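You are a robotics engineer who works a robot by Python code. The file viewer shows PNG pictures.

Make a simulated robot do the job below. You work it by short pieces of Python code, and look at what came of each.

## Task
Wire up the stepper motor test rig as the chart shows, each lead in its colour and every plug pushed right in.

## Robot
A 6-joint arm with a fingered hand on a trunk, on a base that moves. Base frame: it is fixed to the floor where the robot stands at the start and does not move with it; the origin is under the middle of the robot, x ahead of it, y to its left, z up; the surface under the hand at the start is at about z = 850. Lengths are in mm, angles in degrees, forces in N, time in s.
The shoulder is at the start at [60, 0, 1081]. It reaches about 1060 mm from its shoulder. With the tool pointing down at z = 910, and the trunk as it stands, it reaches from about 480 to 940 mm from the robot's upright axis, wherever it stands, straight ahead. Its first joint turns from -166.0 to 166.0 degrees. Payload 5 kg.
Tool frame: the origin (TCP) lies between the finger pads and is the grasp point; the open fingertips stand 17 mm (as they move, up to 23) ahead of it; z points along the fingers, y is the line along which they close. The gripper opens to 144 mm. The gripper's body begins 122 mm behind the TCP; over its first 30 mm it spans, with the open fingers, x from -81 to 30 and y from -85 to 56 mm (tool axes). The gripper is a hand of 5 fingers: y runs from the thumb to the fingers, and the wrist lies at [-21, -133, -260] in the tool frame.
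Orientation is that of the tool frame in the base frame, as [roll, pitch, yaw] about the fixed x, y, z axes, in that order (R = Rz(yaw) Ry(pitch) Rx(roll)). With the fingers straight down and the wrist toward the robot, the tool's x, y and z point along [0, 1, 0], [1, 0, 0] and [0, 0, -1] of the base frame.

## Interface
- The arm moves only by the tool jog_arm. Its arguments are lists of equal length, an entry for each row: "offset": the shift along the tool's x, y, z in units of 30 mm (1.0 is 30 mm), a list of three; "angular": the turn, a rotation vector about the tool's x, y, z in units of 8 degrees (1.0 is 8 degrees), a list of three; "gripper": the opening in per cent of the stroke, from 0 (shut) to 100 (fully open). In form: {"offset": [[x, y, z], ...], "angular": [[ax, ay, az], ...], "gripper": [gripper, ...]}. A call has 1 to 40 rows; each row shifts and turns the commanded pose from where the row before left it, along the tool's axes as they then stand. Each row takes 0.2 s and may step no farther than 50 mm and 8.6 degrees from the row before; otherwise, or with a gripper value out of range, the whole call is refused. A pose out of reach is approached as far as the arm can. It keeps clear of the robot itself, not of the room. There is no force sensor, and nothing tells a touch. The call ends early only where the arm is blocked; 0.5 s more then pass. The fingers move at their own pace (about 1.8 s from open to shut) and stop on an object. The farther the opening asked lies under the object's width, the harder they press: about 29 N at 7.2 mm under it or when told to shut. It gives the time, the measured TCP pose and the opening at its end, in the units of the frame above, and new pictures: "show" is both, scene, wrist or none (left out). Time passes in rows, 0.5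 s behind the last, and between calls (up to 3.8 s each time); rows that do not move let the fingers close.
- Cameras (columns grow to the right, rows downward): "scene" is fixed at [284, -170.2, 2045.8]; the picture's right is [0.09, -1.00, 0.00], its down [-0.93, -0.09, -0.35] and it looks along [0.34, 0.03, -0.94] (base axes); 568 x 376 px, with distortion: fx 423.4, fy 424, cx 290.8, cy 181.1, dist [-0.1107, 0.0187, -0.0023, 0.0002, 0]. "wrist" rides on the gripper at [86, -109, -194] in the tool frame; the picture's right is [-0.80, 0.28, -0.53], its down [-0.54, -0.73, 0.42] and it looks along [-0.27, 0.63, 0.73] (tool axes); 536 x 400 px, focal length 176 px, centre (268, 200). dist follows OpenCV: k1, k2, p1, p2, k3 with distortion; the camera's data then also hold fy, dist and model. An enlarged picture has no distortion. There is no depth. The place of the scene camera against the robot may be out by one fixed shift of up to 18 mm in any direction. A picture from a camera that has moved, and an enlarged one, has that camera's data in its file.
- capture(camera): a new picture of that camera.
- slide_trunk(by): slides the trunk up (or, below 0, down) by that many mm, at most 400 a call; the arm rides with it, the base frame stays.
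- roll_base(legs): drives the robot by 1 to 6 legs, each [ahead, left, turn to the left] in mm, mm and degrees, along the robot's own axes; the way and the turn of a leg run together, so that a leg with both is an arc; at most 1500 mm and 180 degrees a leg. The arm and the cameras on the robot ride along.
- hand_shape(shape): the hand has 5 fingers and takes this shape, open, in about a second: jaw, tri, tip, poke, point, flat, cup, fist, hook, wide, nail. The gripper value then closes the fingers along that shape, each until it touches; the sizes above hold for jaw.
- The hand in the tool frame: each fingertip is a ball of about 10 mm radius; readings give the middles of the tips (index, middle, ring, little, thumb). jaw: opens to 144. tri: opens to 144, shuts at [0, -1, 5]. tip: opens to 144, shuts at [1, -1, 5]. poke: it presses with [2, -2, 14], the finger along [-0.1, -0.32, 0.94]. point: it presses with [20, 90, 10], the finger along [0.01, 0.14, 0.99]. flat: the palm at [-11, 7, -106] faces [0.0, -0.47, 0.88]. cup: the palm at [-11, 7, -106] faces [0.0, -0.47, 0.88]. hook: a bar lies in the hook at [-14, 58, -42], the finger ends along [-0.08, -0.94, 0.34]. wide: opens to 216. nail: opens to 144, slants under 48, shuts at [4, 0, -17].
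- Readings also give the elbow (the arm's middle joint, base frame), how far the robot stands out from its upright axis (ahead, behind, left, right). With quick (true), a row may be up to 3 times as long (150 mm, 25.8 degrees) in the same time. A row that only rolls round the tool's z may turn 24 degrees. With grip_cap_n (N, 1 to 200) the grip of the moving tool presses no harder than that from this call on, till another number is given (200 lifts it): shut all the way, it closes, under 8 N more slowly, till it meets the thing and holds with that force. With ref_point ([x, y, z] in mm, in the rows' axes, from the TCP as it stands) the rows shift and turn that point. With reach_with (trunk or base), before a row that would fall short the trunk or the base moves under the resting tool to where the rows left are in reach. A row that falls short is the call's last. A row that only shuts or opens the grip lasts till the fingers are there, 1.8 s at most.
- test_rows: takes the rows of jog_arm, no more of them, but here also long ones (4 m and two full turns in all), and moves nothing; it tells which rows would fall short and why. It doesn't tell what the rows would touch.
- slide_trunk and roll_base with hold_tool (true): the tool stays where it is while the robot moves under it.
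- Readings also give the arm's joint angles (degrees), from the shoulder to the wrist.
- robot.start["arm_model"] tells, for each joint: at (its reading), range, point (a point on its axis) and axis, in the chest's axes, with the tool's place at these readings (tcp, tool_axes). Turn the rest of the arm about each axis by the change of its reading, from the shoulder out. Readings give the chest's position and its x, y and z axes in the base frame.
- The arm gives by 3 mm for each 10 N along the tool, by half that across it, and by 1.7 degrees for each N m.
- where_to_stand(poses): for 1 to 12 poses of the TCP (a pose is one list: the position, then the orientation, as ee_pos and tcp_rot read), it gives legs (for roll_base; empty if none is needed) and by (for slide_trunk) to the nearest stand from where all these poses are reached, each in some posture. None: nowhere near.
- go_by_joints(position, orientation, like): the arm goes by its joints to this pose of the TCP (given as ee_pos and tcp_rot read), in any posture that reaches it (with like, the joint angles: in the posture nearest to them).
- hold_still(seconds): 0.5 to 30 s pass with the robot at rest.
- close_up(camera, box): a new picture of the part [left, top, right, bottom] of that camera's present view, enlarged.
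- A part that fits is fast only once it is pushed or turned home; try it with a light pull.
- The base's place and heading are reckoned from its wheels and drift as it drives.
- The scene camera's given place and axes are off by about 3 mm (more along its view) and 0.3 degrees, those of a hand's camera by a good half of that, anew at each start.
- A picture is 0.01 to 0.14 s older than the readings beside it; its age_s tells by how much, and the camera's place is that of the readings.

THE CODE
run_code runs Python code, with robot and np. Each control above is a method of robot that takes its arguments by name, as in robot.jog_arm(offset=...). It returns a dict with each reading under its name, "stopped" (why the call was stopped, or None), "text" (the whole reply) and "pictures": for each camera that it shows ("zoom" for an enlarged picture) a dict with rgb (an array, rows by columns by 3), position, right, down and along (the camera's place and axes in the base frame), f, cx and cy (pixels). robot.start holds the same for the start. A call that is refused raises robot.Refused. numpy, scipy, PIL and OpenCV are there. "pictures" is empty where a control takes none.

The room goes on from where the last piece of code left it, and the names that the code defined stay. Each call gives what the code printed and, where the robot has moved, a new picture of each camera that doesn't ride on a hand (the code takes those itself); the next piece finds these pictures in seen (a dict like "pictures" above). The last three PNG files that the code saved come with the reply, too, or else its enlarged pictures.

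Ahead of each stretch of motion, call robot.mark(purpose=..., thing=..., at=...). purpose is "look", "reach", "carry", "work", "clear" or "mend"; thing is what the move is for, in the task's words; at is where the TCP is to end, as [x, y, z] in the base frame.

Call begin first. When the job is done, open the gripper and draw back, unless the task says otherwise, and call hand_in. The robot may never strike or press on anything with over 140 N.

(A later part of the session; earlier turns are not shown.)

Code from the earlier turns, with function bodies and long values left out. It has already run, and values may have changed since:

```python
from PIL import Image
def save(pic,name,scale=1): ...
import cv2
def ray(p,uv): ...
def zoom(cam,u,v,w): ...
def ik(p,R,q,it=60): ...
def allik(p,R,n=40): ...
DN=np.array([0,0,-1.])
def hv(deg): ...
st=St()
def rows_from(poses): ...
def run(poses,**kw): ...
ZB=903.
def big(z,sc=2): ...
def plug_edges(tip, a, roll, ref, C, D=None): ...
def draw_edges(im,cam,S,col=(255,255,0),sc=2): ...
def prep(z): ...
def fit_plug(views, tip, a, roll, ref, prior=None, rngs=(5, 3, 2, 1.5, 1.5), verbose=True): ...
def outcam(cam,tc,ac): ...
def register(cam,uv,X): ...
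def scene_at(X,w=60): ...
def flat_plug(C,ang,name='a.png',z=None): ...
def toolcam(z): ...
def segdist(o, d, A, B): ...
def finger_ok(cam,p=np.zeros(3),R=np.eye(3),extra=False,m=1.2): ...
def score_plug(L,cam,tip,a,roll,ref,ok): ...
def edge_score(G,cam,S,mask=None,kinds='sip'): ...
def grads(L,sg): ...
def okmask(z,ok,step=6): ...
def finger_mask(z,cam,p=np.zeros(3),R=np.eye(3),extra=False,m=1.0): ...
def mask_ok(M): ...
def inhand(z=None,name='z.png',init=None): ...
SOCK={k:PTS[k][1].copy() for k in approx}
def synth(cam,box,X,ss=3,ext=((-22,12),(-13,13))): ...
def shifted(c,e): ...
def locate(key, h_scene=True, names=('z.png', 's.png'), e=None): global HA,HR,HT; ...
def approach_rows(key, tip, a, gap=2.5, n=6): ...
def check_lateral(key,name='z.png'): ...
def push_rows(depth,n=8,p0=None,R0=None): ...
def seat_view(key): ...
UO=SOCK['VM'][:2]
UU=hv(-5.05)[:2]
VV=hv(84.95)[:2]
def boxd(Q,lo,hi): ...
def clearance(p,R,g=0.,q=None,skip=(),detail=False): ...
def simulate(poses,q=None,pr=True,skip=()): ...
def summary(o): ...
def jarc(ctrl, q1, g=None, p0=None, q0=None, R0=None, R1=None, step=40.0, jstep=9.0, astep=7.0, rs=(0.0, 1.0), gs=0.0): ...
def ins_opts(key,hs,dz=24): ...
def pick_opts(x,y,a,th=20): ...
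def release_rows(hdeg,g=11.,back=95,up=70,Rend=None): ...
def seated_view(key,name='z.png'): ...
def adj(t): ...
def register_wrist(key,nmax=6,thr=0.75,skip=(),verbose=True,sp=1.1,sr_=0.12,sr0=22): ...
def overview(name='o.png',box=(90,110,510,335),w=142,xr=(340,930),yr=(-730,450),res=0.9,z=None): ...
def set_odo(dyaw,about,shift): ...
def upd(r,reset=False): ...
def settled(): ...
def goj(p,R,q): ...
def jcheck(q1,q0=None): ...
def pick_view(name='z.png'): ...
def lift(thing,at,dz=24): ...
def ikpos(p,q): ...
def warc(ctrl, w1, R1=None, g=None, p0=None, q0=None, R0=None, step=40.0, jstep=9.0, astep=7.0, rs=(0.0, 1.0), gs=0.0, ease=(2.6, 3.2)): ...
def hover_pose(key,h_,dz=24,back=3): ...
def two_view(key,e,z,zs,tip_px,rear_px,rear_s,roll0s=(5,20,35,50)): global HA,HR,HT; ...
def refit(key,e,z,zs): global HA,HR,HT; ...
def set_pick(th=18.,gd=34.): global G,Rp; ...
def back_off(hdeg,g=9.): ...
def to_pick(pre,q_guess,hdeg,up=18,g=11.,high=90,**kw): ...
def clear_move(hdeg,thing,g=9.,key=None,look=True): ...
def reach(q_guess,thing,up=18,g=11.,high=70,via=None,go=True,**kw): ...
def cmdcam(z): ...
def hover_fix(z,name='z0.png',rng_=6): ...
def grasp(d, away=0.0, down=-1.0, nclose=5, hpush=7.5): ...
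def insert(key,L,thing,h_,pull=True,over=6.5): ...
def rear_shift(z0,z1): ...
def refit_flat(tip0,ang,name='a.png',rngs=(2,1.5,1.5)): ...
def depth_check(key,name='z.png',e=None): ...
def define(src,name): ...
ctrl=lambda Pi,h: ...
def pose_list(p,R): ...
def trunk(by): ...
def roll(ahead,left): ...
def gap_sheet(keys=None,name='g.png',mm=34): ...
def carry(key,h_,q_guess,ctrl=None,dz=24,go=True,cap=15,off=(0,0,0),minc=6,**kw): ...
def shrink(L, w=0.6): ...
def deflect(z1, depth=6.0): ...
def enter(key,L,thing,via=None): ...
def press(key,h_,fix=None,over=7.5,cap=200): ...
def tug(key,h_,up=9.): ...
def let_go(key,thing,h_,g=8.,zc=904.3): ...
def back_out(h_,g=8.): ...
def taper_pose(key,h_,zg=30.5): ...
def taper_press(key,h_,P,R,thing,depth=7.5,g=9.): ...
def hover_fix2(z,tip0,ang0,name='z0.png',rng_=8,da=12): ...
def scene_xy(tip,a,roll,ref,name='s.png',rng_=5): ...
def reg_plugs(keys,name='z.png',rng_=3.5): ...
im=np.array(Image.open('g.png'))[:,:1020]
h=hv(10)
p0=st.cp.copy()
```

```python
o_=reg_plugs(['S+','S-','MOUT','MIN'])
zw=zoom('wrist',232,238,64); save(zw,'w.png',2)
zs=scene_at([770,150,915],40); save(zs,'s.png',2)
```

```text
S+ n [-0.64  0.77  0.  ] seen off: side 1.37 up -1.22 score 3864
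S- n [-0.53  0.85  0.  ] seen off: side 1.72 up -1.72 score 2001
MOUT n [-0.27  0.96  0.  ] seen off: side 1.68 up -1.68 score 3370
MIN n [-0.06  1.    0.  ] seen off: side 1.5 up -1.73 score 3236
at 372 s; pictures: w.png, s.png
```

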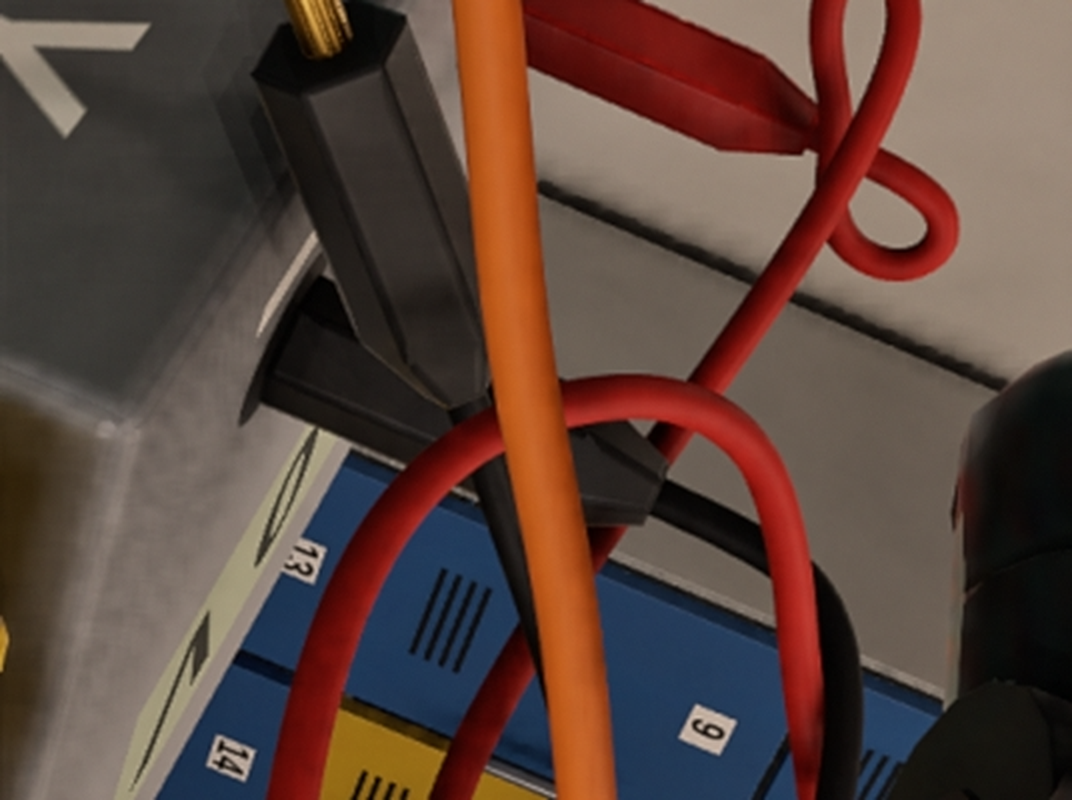

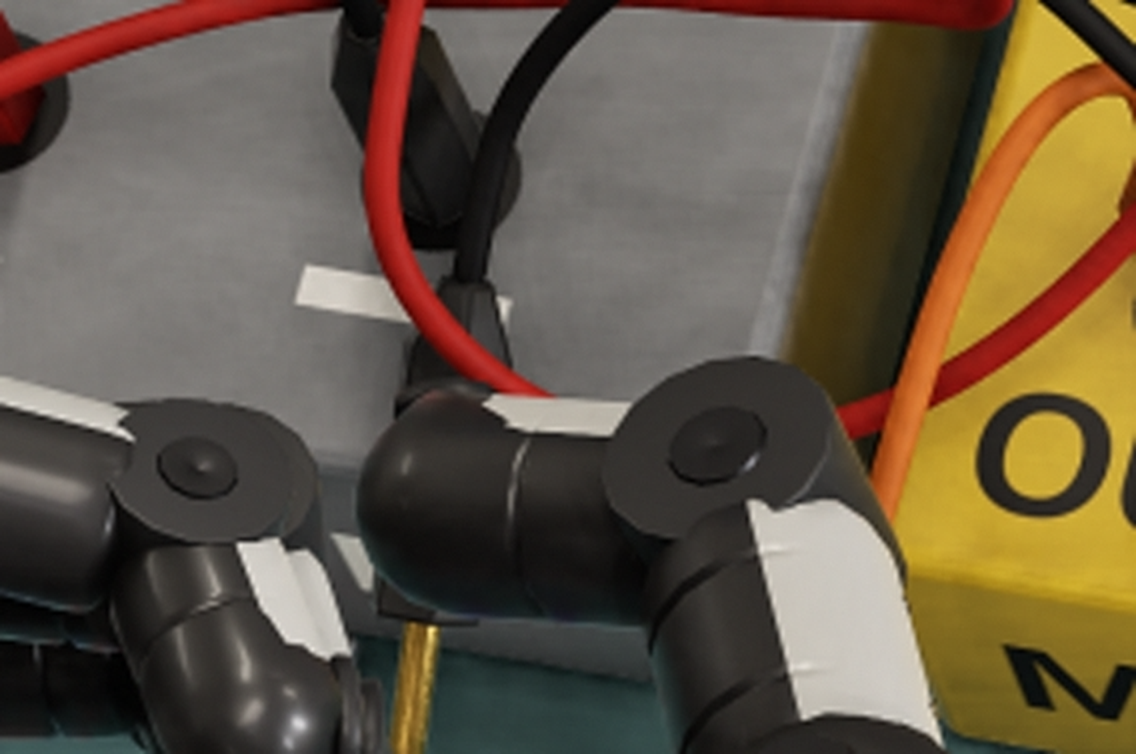

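```python
e_=np.array([0.4,-1.6,1.6,0,0,0])
zw=zoom('wrist',228,228,64); cw=shifted(adj(zw),e_); zs=scene_at([760,155,910],40); cs=adj(zs)
zw0=zoom('wrist',232,238,64); cw0=shifted(adj(zw0),e_); zs0=scene_at([770,150,915],40); cs0=adj(zs0)
def tri(c1,u1,c2,u2):
    r1,r2=ray(c1,np.array(u1,float)),ray(c2,np.array(u2,float)); t=np.linalg.lstsq(np.c_[r1,-r2],c2['position']-c1['position'],rcond=None)[0]
    A,B=c1['position']+r1*t[0],c2['position']+r2*t[1]; return (A+B)/2,np.linalg.norm(A-B)
Fp,e1=tri(cw0,(164,22),cs0,(211,310)); Re,e2=tri(cw0,(234,198),cs0,(235,143)); print(Fp,e1,Re,e2,np.linalg.norm(Fp-Re))
a=(Fp-Re)/np.linalg.norm(Fp-Re); tip=Fp+a*16
Mw=np.ones(zw['rgb'].shape[:2]); Ms=finger_mask(zs,cs,st.cp,st.cR,True,0.3)
best=None
for r0 in (0,20,40):
    t2,a2,r2=fit_plug([(prep(zw),cw,lambda P,k:True,1),(prep(zs),cs,lambda P,k:Ms[int(P[1]),int(P[0])]>.5,0.8)],tip,a,r0,-DN,rngs=(3,2,1.5,1.5))
    sc=edge_score(grads(prep(zw),1),cw,plug_edges(t2,a2,r2,-DN,cw['position']),Mw.astype(np.float32),'sip')
    if best is None or sc>best[0]: best=(sc,t2,a2,r2)
_,K2t,K2a,K2r=best; print(K2t,K2a,K2r,'pitch',np.degrees(np.arcsin(-K2a[2])),'dir',np.degrees(np.arctan2(K2a[1],K2a[0])))
im=big(zw); draw_edges(im,cw,plug_edges(K2t,K2a,K2r,-DN,cw['position'])); Image.fromarray(im).save('w.png')
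im=big(zs); draw_edges(im,cs,plug_edges(K2t,K2a,K2r,-DN,cs['position'])); Image.fromarray(im).save('s.png')
# red strand: intersect the scene trace with the wrist trace
def trace(c1,U1,c2,U2):
    U2=np.array(U2,float); t=np.linspace(0,len(U2)-1,300); D=np.c_[np.interp(t,range(len(U2)),U2[:,0]),np.interp(t,range(len(U2)),U2[:,1])]
    for u in U1:
        r=[tri(c1,u,c2,v) for v in D]; e=np.array([x[1] for x in r]); ii=[i for i in range(1,299) if e[i]<e[i-1] and e[i]<=e[i+1] and e[i]<1.5]
        print(u,[np.round(r[i][0]).tolist() for i in ii])
trace(cs0,[(200,20),(190,90),(205,148),(235,178),(270,198),(430,208),(500,172)],cw0,np.array([(800,780),(795,600),(765,460),(715,405),(640,397),(560,405),(480,435),(410,490),(345,590),(300,760)])/2)
```

```text
[747.35 164.82 900.29] 0.3834934721750345 [777.46 160.67 919.97] 0.46439885094575395 36.209631818354424
n [27, 10] rms 0.74 sd [0.08 0.1  0.07 0.16 0.15 1.6 ] tip [734.1  166.58 891.69] a [-0.839, 0.101, -0.535] roll -8.6
n [59, 11] rms 0.43 sd [0.06 0.06 0.05 0.12 0.12 0.33] tip [734.01 166.76 891.52] a [-0.828, 0.126, -0.546] roll 27.5
n [81, 14] rms 0.61 sd [0.06 0.07 0.05 0.13 0.1  0.17] tip [734.03 166.65 891.66] a [-0.838, 0.109, -0.534] roll 37.3
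[734.03 166.65 891.66] [-0.84  0.11 -0.53] 37.340089226577945 pitch 32.27437744522085 dir 172.60928915672443
(200, 20) [[790.0, 164.0, 952.0], [805.0, 173.0, 920.0]]
(190, 90) [[777.0, 165.0, 945.0], [784.0, 169.0, 930.0]]
(205, 148) [[767.0, 161.0, 940.0], [768.0, 162.0, 937.0]]
(235, 178) [[759.0, 153.0, 945.0], [765.0, 157.0, 930.0]]
(270, 198) [[754.0, 144.0, 948.0], [764.0, 150.0, 924.0]]
(430, 208) []
(500, 172) []
at 372 s; pictures: w.png, s.png
```

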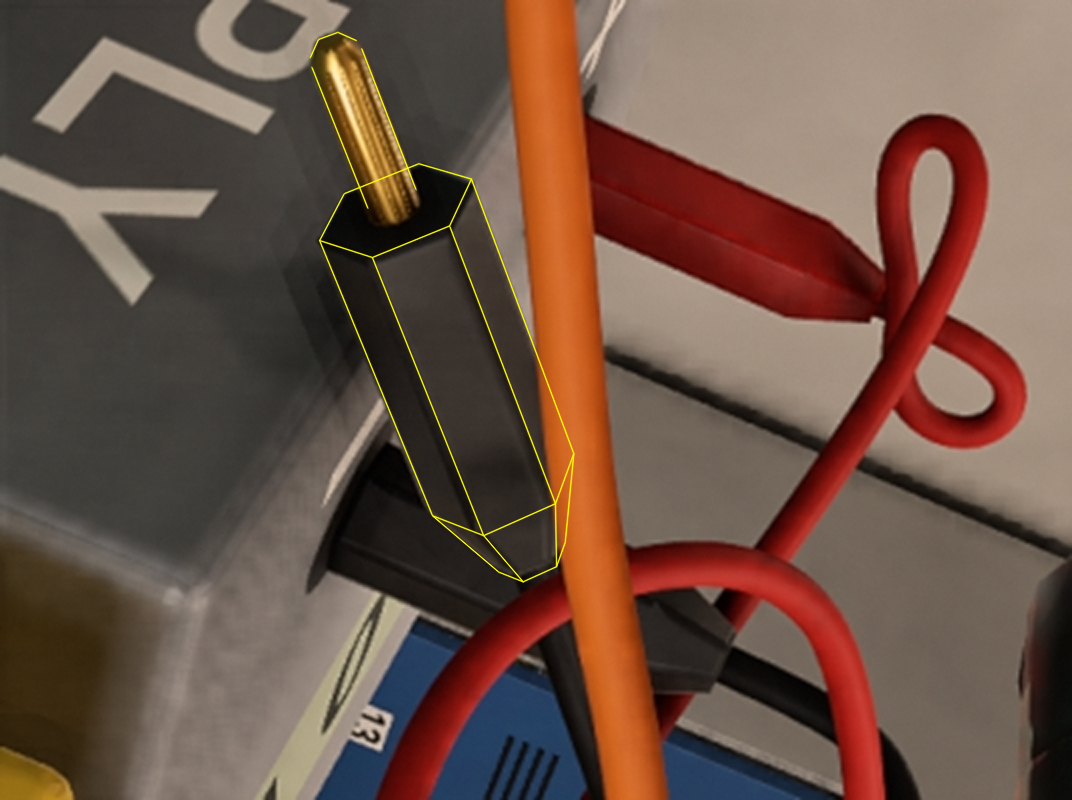

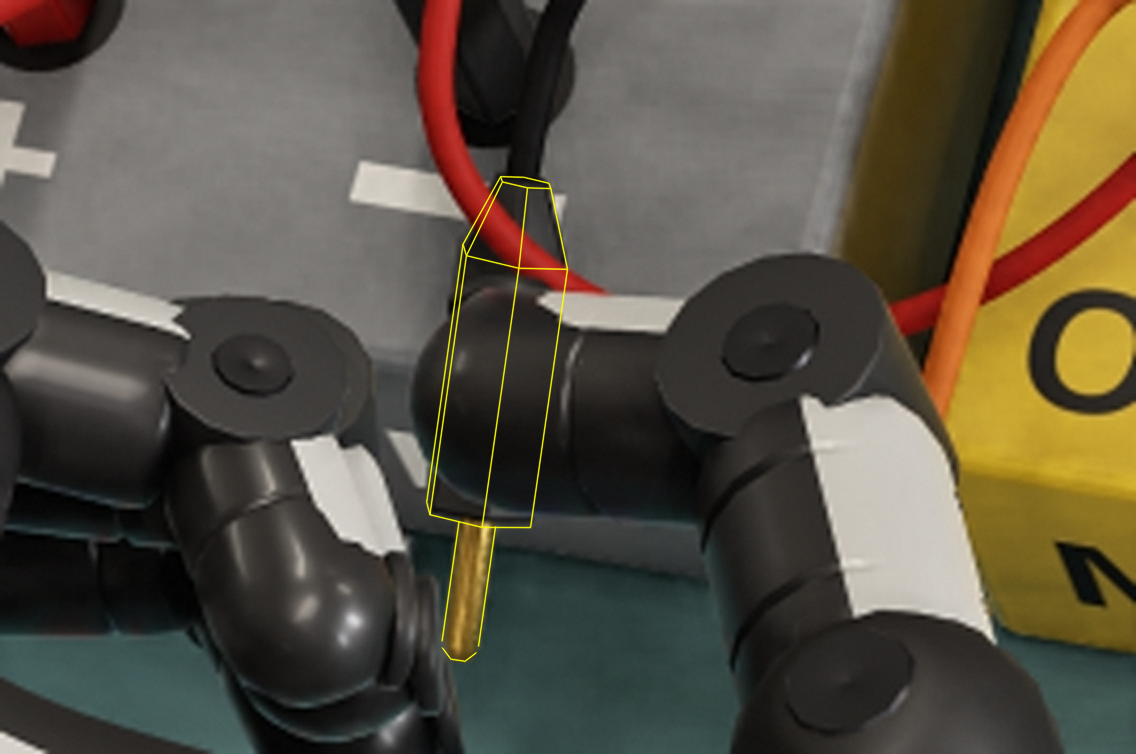

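```python
def Rtilt(a,th=16.5):
    a=np.array(a)/np.linalg.norm(a); n=DN-a*(DN@a); n/=np.linalg.norm(n); t=np.radians(th)
    x=a*np.cos(t)-n*np.sin(t); z=a*np.sin(t)+n*np.cos(t); return np.array([x,np.cross(z,x),z]).T,n
Rk,nk=Rtilt(K2a); HTG=np.array([34.0,-0.8,0.6]); Pk=K2t-Rk@HTG; print(Pk,Rk.round(2))
print([np.round(q).astype(int).tolist() for q in allik(Pk-st.ch,Rk,20)])
qk=ik(Pk-st.ch,Rk,[0,45,75,-113,-70,130])[0]; print(qk,clearance(Pk,Rk,11,qk,detail=True))
Ph=Pk+K2a*24-nk*22; print(Ph)
qh=ik(Ph-st.ch,Rk,qk)[0]
ps=warc([st.cp+[-35,0,45],Ph+[-20,0,85],Ph],qh,R1=Rk,g=11.,rs=(0.0,0.85)); o=simulate(ps,pr=False); print(summary(o)); print([np.round(p[0]).tolist() for p in ps])
print(robot.test_rows(**rows_from(ps))['text'][:300])
```

```text
[766.42 163.26 901.48] [[-0.95  0.13  0.27]
 [ 0.12  0.99 -0.03]
 [-0.27  0.   -0.96]]
[[-5, 59, 46, 21, 68, -119], [-5, 59, 46, -122, -68, 99]]
[  -4.71   59.16   46.31 -121.5   -68.     98.65] {'boxes': (np.float64(4.2), 6), 'S-': (np.float64(16.0), 12)}
[734.64 167.38 907.27]
{'ok': True, 'n': 17, 'maxstep': np.float64(8.2), 'travel': 120, 'sv': 53, 'clr': [(55, 'MOUT'), (67, 'MOUT'), (78, 'MOUT'), (79, 'MOUT'), (74, 'boxes'), (67, 'boxes'), (60, 'boxes'), (49, 'boxes'), (30, 'boxes')], 'q': array([  -5.,   51.,   59., -121.,  -63.,   93.])}
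[[745.0, 164.0, 966.0], [740.0, 164.0, 972.0], [735.0, 164.0, 978.0], [731.0, 164.0, 983.0], [726.0, 165.0, 987.0], [721.0, 165.0, 986.0], [720.0, 166.0, 980.0], [721.0, 166.0, 975.0], [721.0, 166.0, 969.0], [722.0, 167.0, 964.0], [723.0, 167.0, 958.0], [725.0, 167.0, 952.0], [726.0, 167.0, 946.0], [727.0, 167.0, 938.0], [729.0, 167.0, 930.0], [732.0, 167.0, 918.0], [735.0, 167.0, 907.0]]
every row is in reach
fingertips at the last pose, as now bent (base frame): [[728.0, 185.0, 922.0], [726.0, 162.0, 976.0], [746.0, 155.0, 993.0], [757.0, 152.0, 1007.0], [724.0, 151.0, 925.0]]
at 372 s; pictures: scene
```

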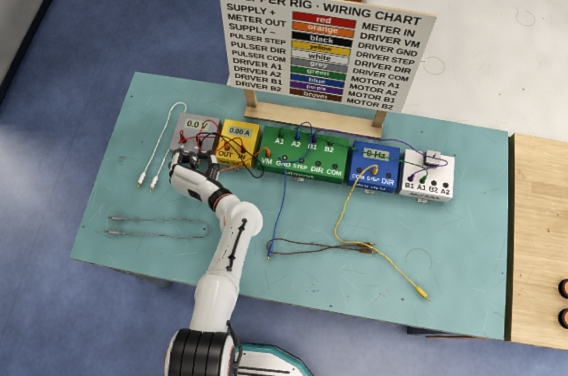

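```python
robot.mark(purpose='reach',thing='second black plug',at=Pk.tolist()); run(ps)
save(zoom('wrist',262,250,170),'w.png',2); save(scene_at([755,150,910],70),'s.png',2)
```

```text
t 376.3 stop None pos [733.98 168.07 909.  ] err [-0.66  0.69  1.73] rot err [-0.19 -0.    0.12] w 13.6 tips [3.7, 18.0, -14.5] [2.9, -18.7, -17.9] q [  -5.1   50.8   59.7 -121.1  -62.9   93.5] chest 1081.1
at 376 s; pictures: scene, w.png, s.png
```

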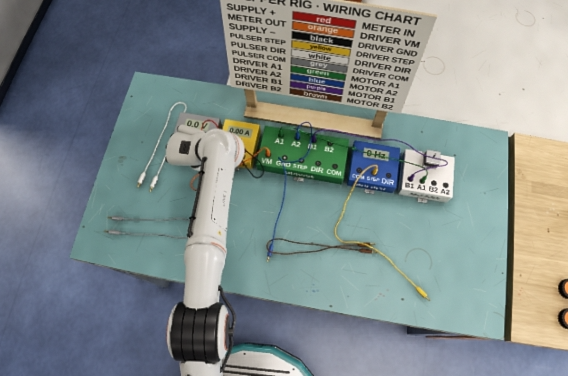

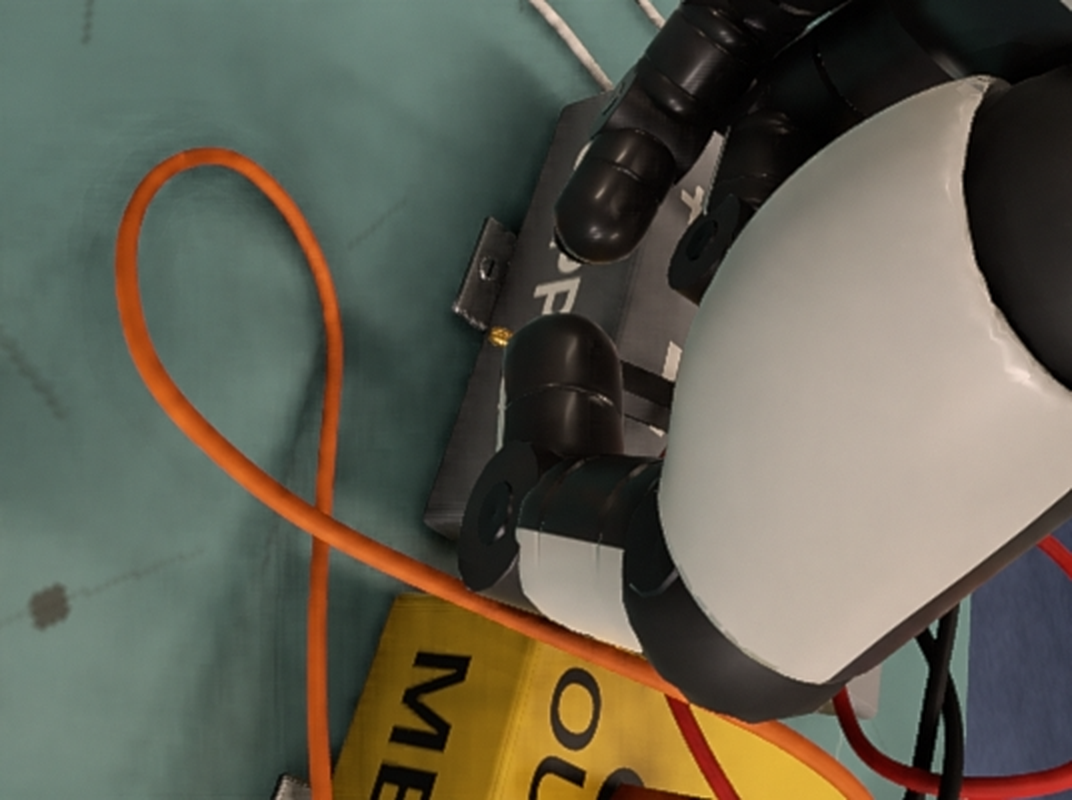

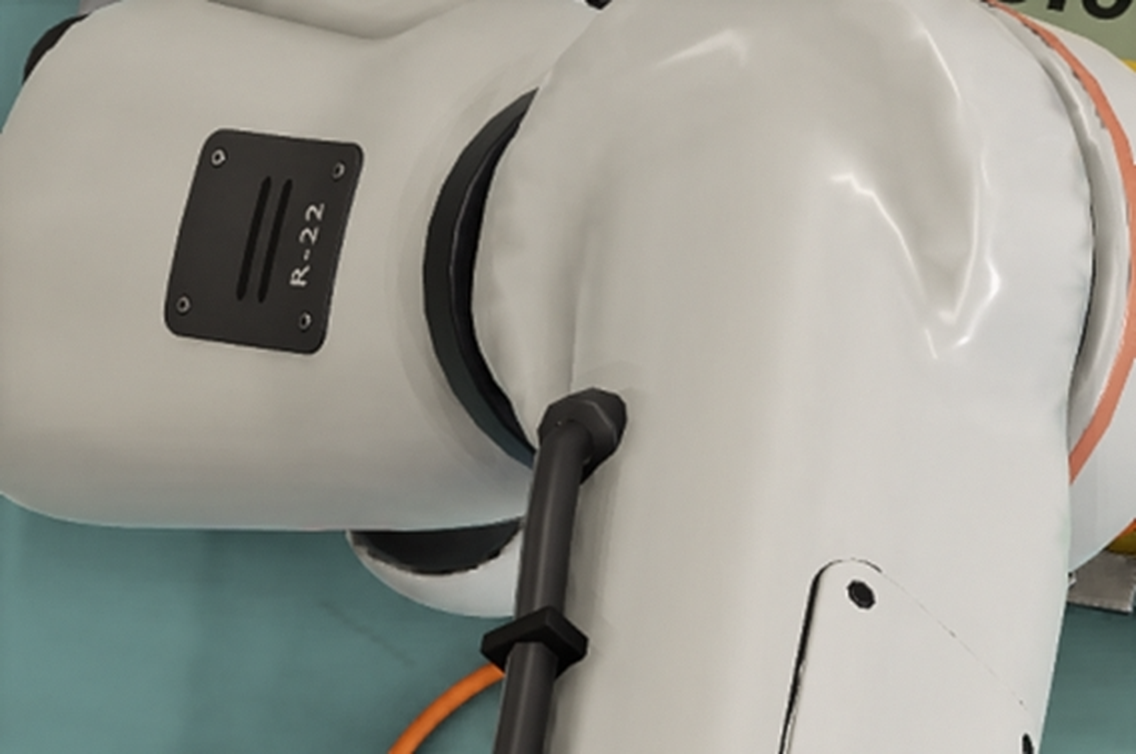

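```python
z=zoom('wrist',262,246,80); c=cmdcam(z); im=big(z); im=np.clip(255*(im/255.)**0.7,0,255).astype(np.uint8)
be=[(np.r_[UO+UU*-35+VV*v,ZB],np.r_[UO+UU*-35+VV*(v+20),ZB],'s') for v in np.arange(160,290,20)]
draw_edges(im,c,plug_edges(K2t,K2a,K2r,-DN,c['position'])+be); Image.fromarray(im).save('w.png'); settled(); print(c['position'], 2*c['f']/((K2t-c['position'])@c['along']))
```

```text
settled [735.15 168.59 909.6 ] err [0.51 1.21 2.33] rot err [0.08 0.08 0.04]
[ 588.35   79.02 1068.5 ] 9.838471204304641
at 376 s; pictures: w.png
```

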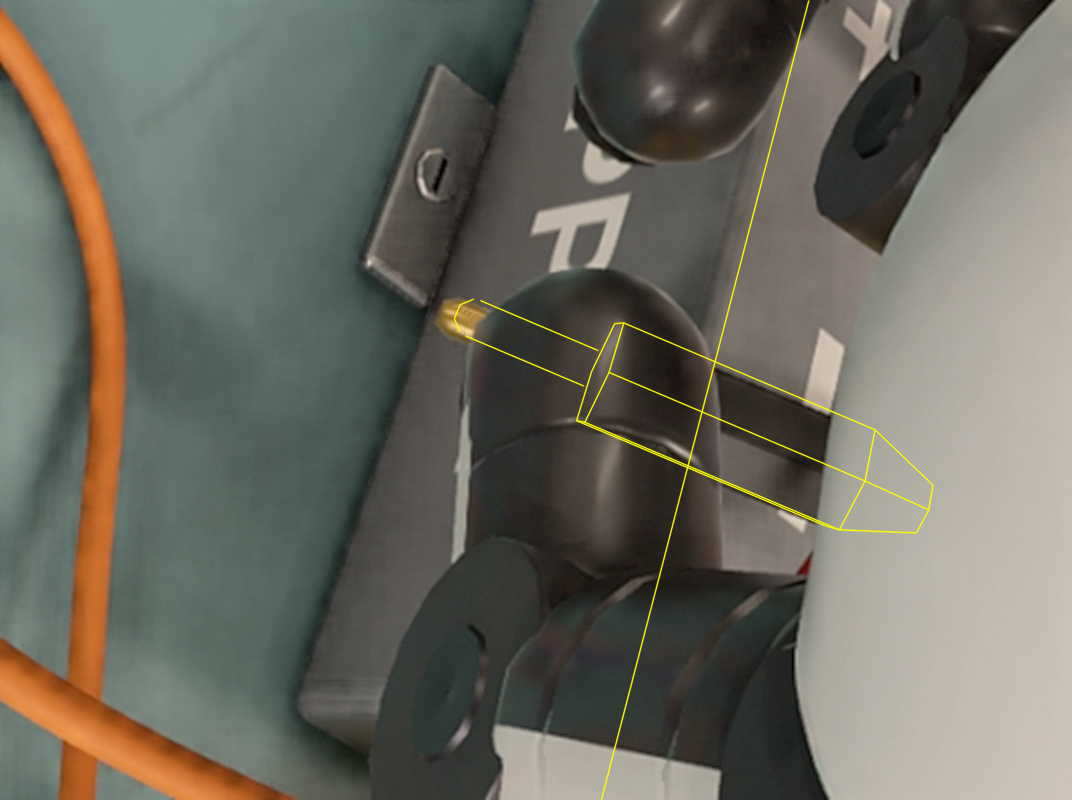

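```python
Pk2=Pk+K2a*1.2+np.array([0,-0.4,-0.4])
run([(Pk2+K2a*s_-nk*n_,Rk,11.) for s_,n_ in ((22.5,17),(21,9),(16,2.5),(8,0.4),(2.5,0),(0,0))])
z=zoom('wrist',262,236,80); c=cmdcam(z); im=big(z); im=np.clip(255*(im/255.)**0.7,0,255).astype(np.uint8)
draw_edges(im,c,plug_edges(st.cp+Rk@HTG,K2a,K2r,-DN,c['position'])); Image.fromarray(im).save('z.png'); save(zoom('wrist',262,250,170),'w.png',2); _=settled()
```

```text
t 377.8 stop None pos [764.29 163.76 900.5 ] err [-1.12  0.77  0.06] rot err [-0.1  -0.01  0.04] w 13.6 tips [3.7, 18.0, -14.5] [2.9, -18.7, -17.9] q [  -4.5   58.3   47.5 -121.6  -67.6   98.1] chest 1081.1
settled [765.44 164.32 901.91] err [0.03 1.33 1.47] rot err [ 0.   -0.05  0.1 ]
at 378 s; pictures: scene, z.png, w.png
```

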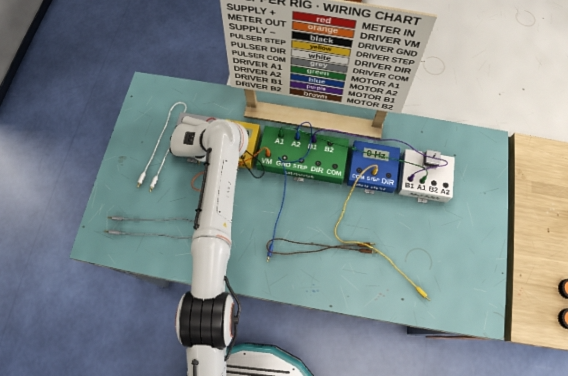

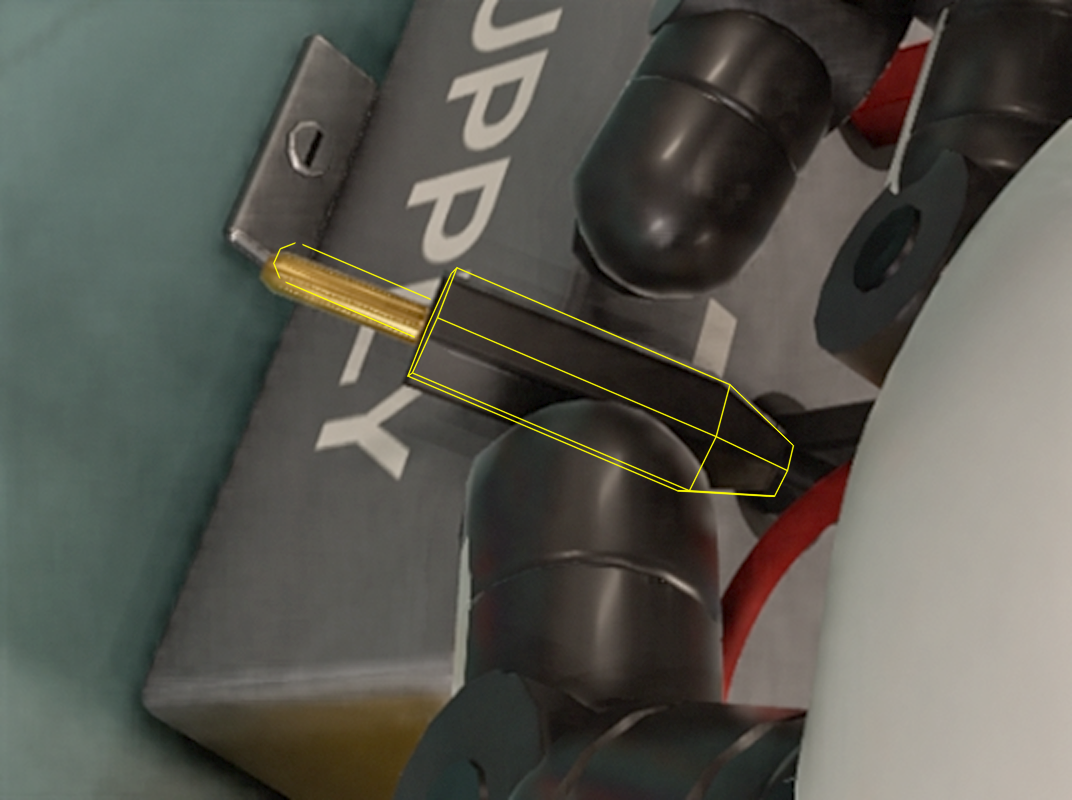

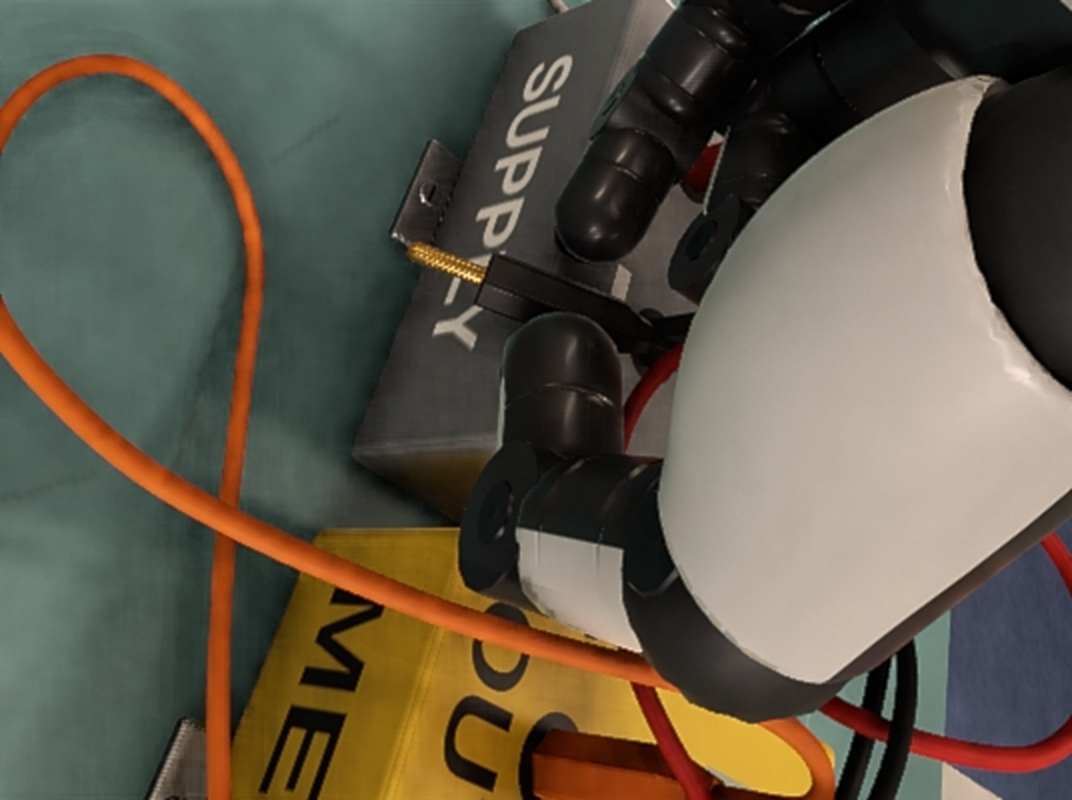

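```python
p=st.cp+nk*0.8
run([(p,Rk,11.)]+[(p,Rk,0.)]*5,grip_cap_n=5); save(zoom('wrist',262,232,100),'z1.png',2)
HT,HA,HR=inhand(); print(st.r['fingertips'])
```

```text
t 379.9 stop None pos [765.2  163.06 901.2 ] err [-0.64  0.13  1.43] rot err [-0.1  -0.01 -0.06] w 3.0 tips [4.6, 10.2, -15.3] [3.0, -14.7, -17.2] q [  -4.4   58.3   47.5 -121.5  -67.6   98.2] chest 1081.1
in hand: score 1785 tip [35.99 -3.72  2.9 ] a [0.941, -0.036, 0.336] theta 19.7 roll 47.9 grip at 33.6
[[4.6, 10.2, -15.3], [-11.9, -3.5, -80.4], [-35.7, -8.4, -90.7], [-52.2, -9.5, -97.5], [3.0, -14.7, -17.2]]
at 380 s; pictures: scene, z1.png, z.png
```

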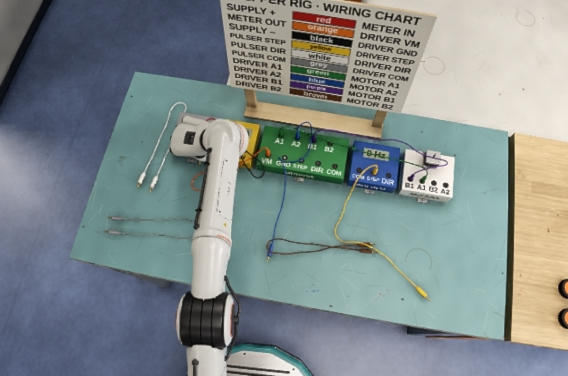

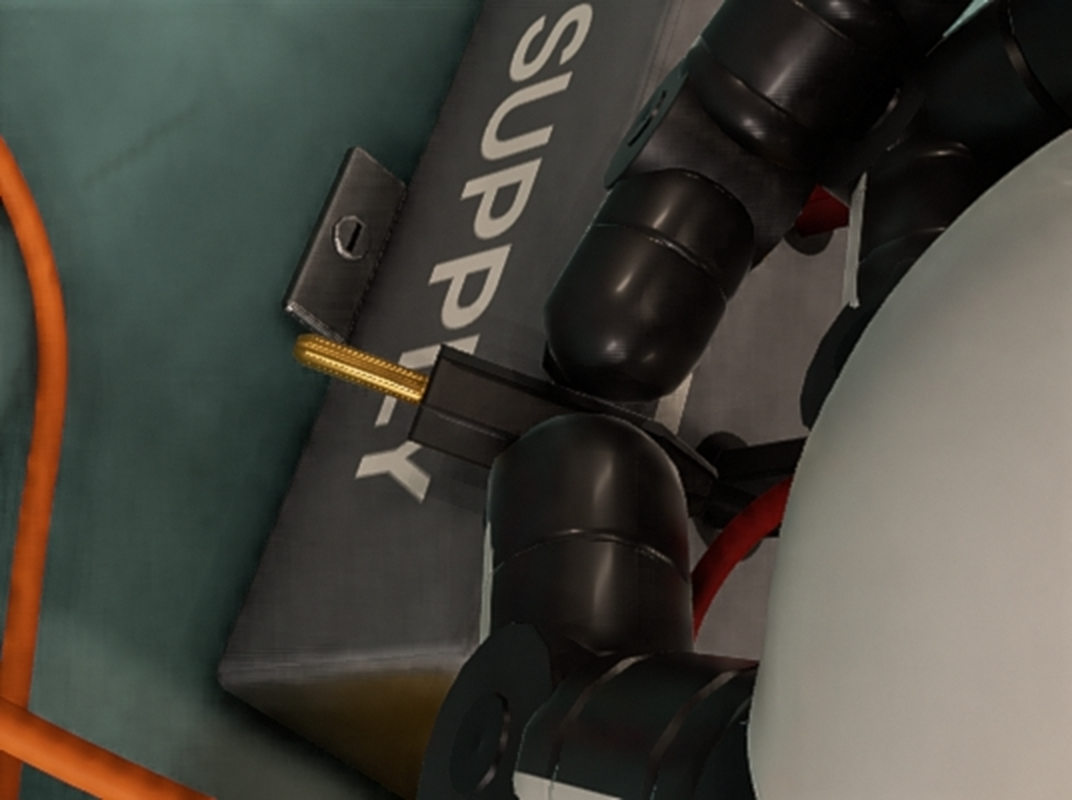

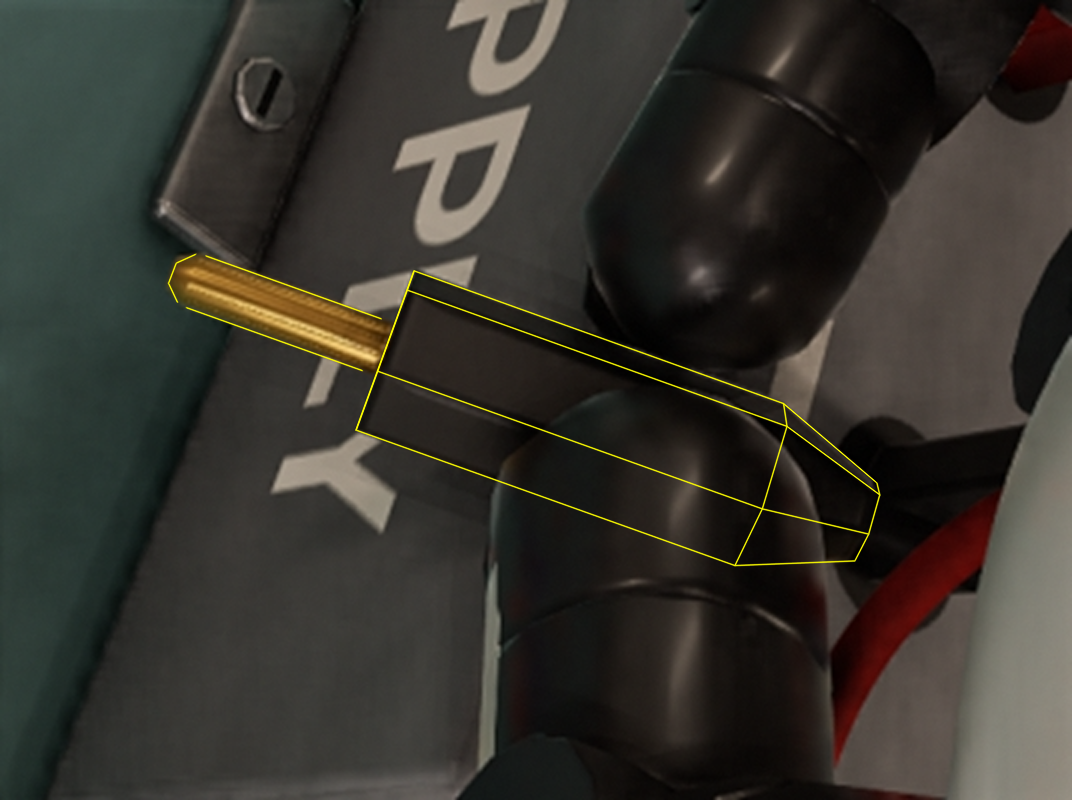

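```python
robot.mark(purpose='carry',thing='second black plug',at=(SOCK['GND']+[0,0,55]).tolist())
p=st.cp.copy(); run([(p+np.array(v,float),Rk,0.) for v in ((-2,0,1.5),(-9,0,5),(-21,0,12),(-33,0,23),(-40,-1,35))],grip_cap_n=8)
HT,HA,HR=inhand(); save(zoom('wrist',262,270,260),'w.png',2)
ins_opts('GND',[5,10,15])
```

```text
t 381.5 stop None pos [724.2  161.13 935.6 ] err [-1.63 -0.8   0.83] rot err [-0.1  -0.01 -0.06] w 2.4 tips [4.6, 10.2, -15.3] [3.0, -14.7, -17.2] q [  -4.6   47.2   62.2 -121.1  -64.2   94.3] chest 1081.1
in hand: score 1739 tip [35.6  -2.17  3.73] a [0.947, -0.009, 0.322] theta 18.8 roll 47.6 grip at 33.5
GND 5 [[20, 47, 84, -61, -73, -11], [20, 47, 84, 78, 73, 128]] {'bench': (np.float64(16.1), 24), 'boxes': (np.float64(5.6), 6), 'VM': (np.float64(8.3), 7)}
GND 10 [[22, 50, 79, 71, 79, 129], [22, 50, 79, -65, -79, -6]] {'bench': (np.float64(16.1), 24), 'boxes': (np.float64(5.6), 6), 'VM': (np.float64(12.1), 7)}
GND 15 [[23, 53, 73, 64, 84, 130], [23, 53, 73, -67, -84, -1]] {'bench': (np.float64(16.1), 24), 'boxes': (np.float64(5.6), 6), 'VM': (np.float64(15.9), 7)}
at 382 s; pictures: scene, z.png, w.png
```

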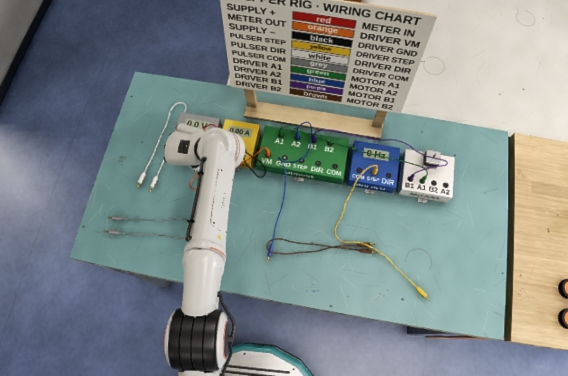

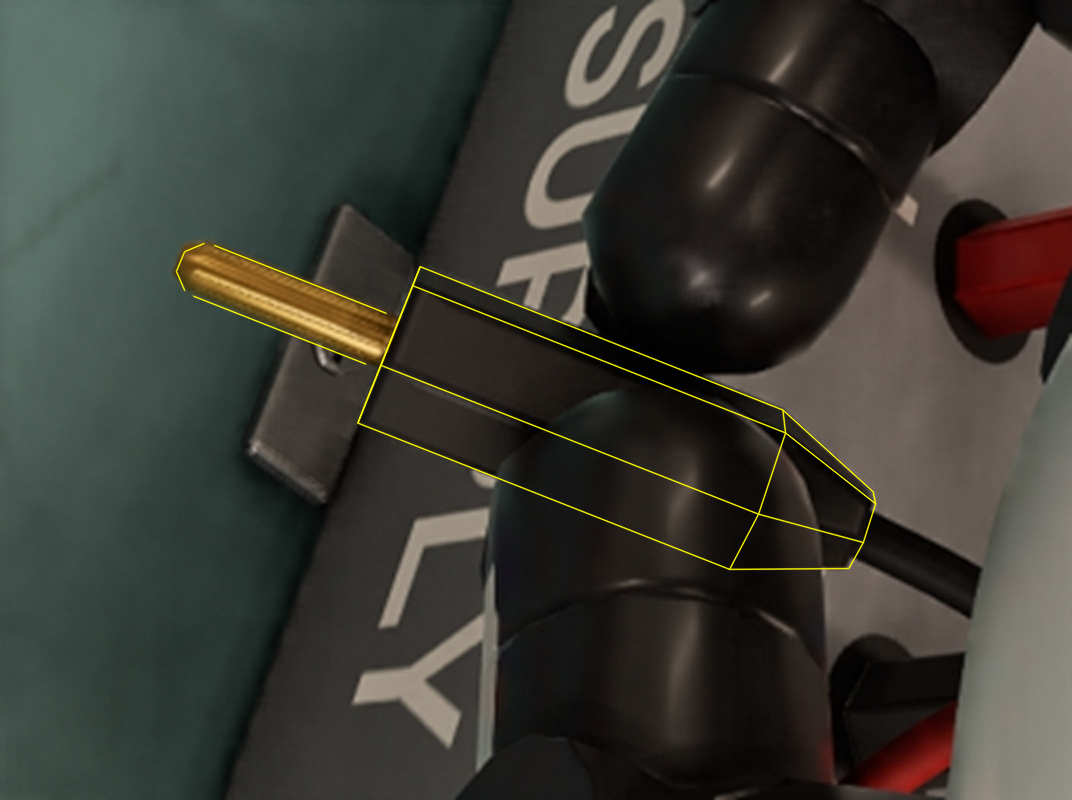

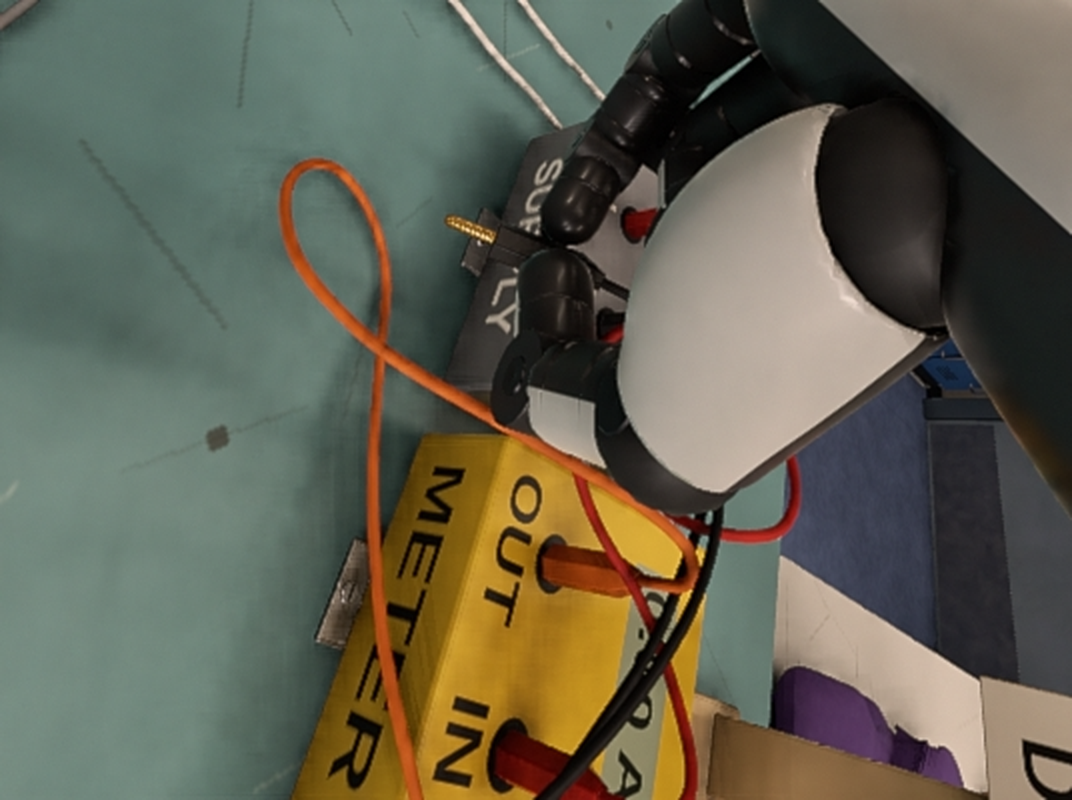

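```python
c_=lambda Pi,h:[st.cp+[-45,-15,85],Pi-h*100+[0,35,70]]
if carry('GND',10,[22,50,79,-65,-79,-6],ctrl=c_,step=25.):
    print([np.round(p[0]).tolist() for p in st.ps]); LW,LB=locate('GND'); save(scene_at([780,30,920],150),'s.png',2)
```

```text
seated: {'boxes': (np.float64(8.7), 6), 'VM': (np.float64(14.8), 7)} [ 22.  53.  78. -66. -78.  -5.]
{'ok': True, 'n': 17, 'maxstep': np.float64(8.1), 'travel': 102, 'sv': 56, 'clr': [(62, 'boxes'), (93, 'MOUT'), (107, 'MIN'), (110, 'MIN'), (103, 'VM'), (92, 'VM'), (72, 'VM'), (46, 'VM'), (29, 'VM')], 'q': array([ 22.,  49.,  79., -68., -77.,  -2.])}
t 386.0 stop None pos [778.37 -82.2  961.4 ] err [-1.2   2.08  1.37] rot err [-0.06 -0.11  0.31] w 1.4 tips [4.6, 10.2, -15.3] [1.9, -15.2, -16.7] q [ 21.8  48.4  79.6 -68.  -77.5  -1.8] chest 1081.0
[[722.0, 160.0, 942.0], [715.0, 153.0, 956.0], [707.0, 139.0, 972.0], [702.0, 121.0, 984.0], [698.0, 100.0, 993.0], [697.0, 80.0, 999.0], [697.0, 61.0, 1003.0], [699.0, 42.0, 1005.0], [702.0, 22.0, 1006.0], [706.0, 3.0, 1006.0], [712.0, -17.0, 1003.0], [721.0, -37.0, 999.0], [733.0, -55.0, 992.0], [747.0, -69.0, 982.0], [763.0, -79.0, 972.0], [774.0, -83.0, 964.0], [780.0, -84.0, 960.0]]
register [('GND', 0.51), ('STEP', 0.86), ('DIR', 0.96), ('B2', 0.9)] e [ 0.71 -0.5   1.53 -0.04 -0.03  0.19] sd [0.29 0.41 0.37] max res 0.06
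in hand: score 1641 tip [36.46 -2.76  1.34] a [0.959, 0.002, 0.283] theta 16.5 roll 50.6 grip at 33.5
wrist only: tip-socket [-5.2   0.3  26.36] axis [-0.041, 0.004, -0.999]
scene: depth shift 3.0 score 0 median 0
both: tip-socket [-4.22  1.03 26.77] axis [-0.08, -0.028, -0.996] tool [35.72 -2.22  2.24]
true tool - commanded [0.11 1.92 2.41] [-0.01 -0.04  0.37]
at 386 s; pictures: scene, w.png, z.png, s.png
```

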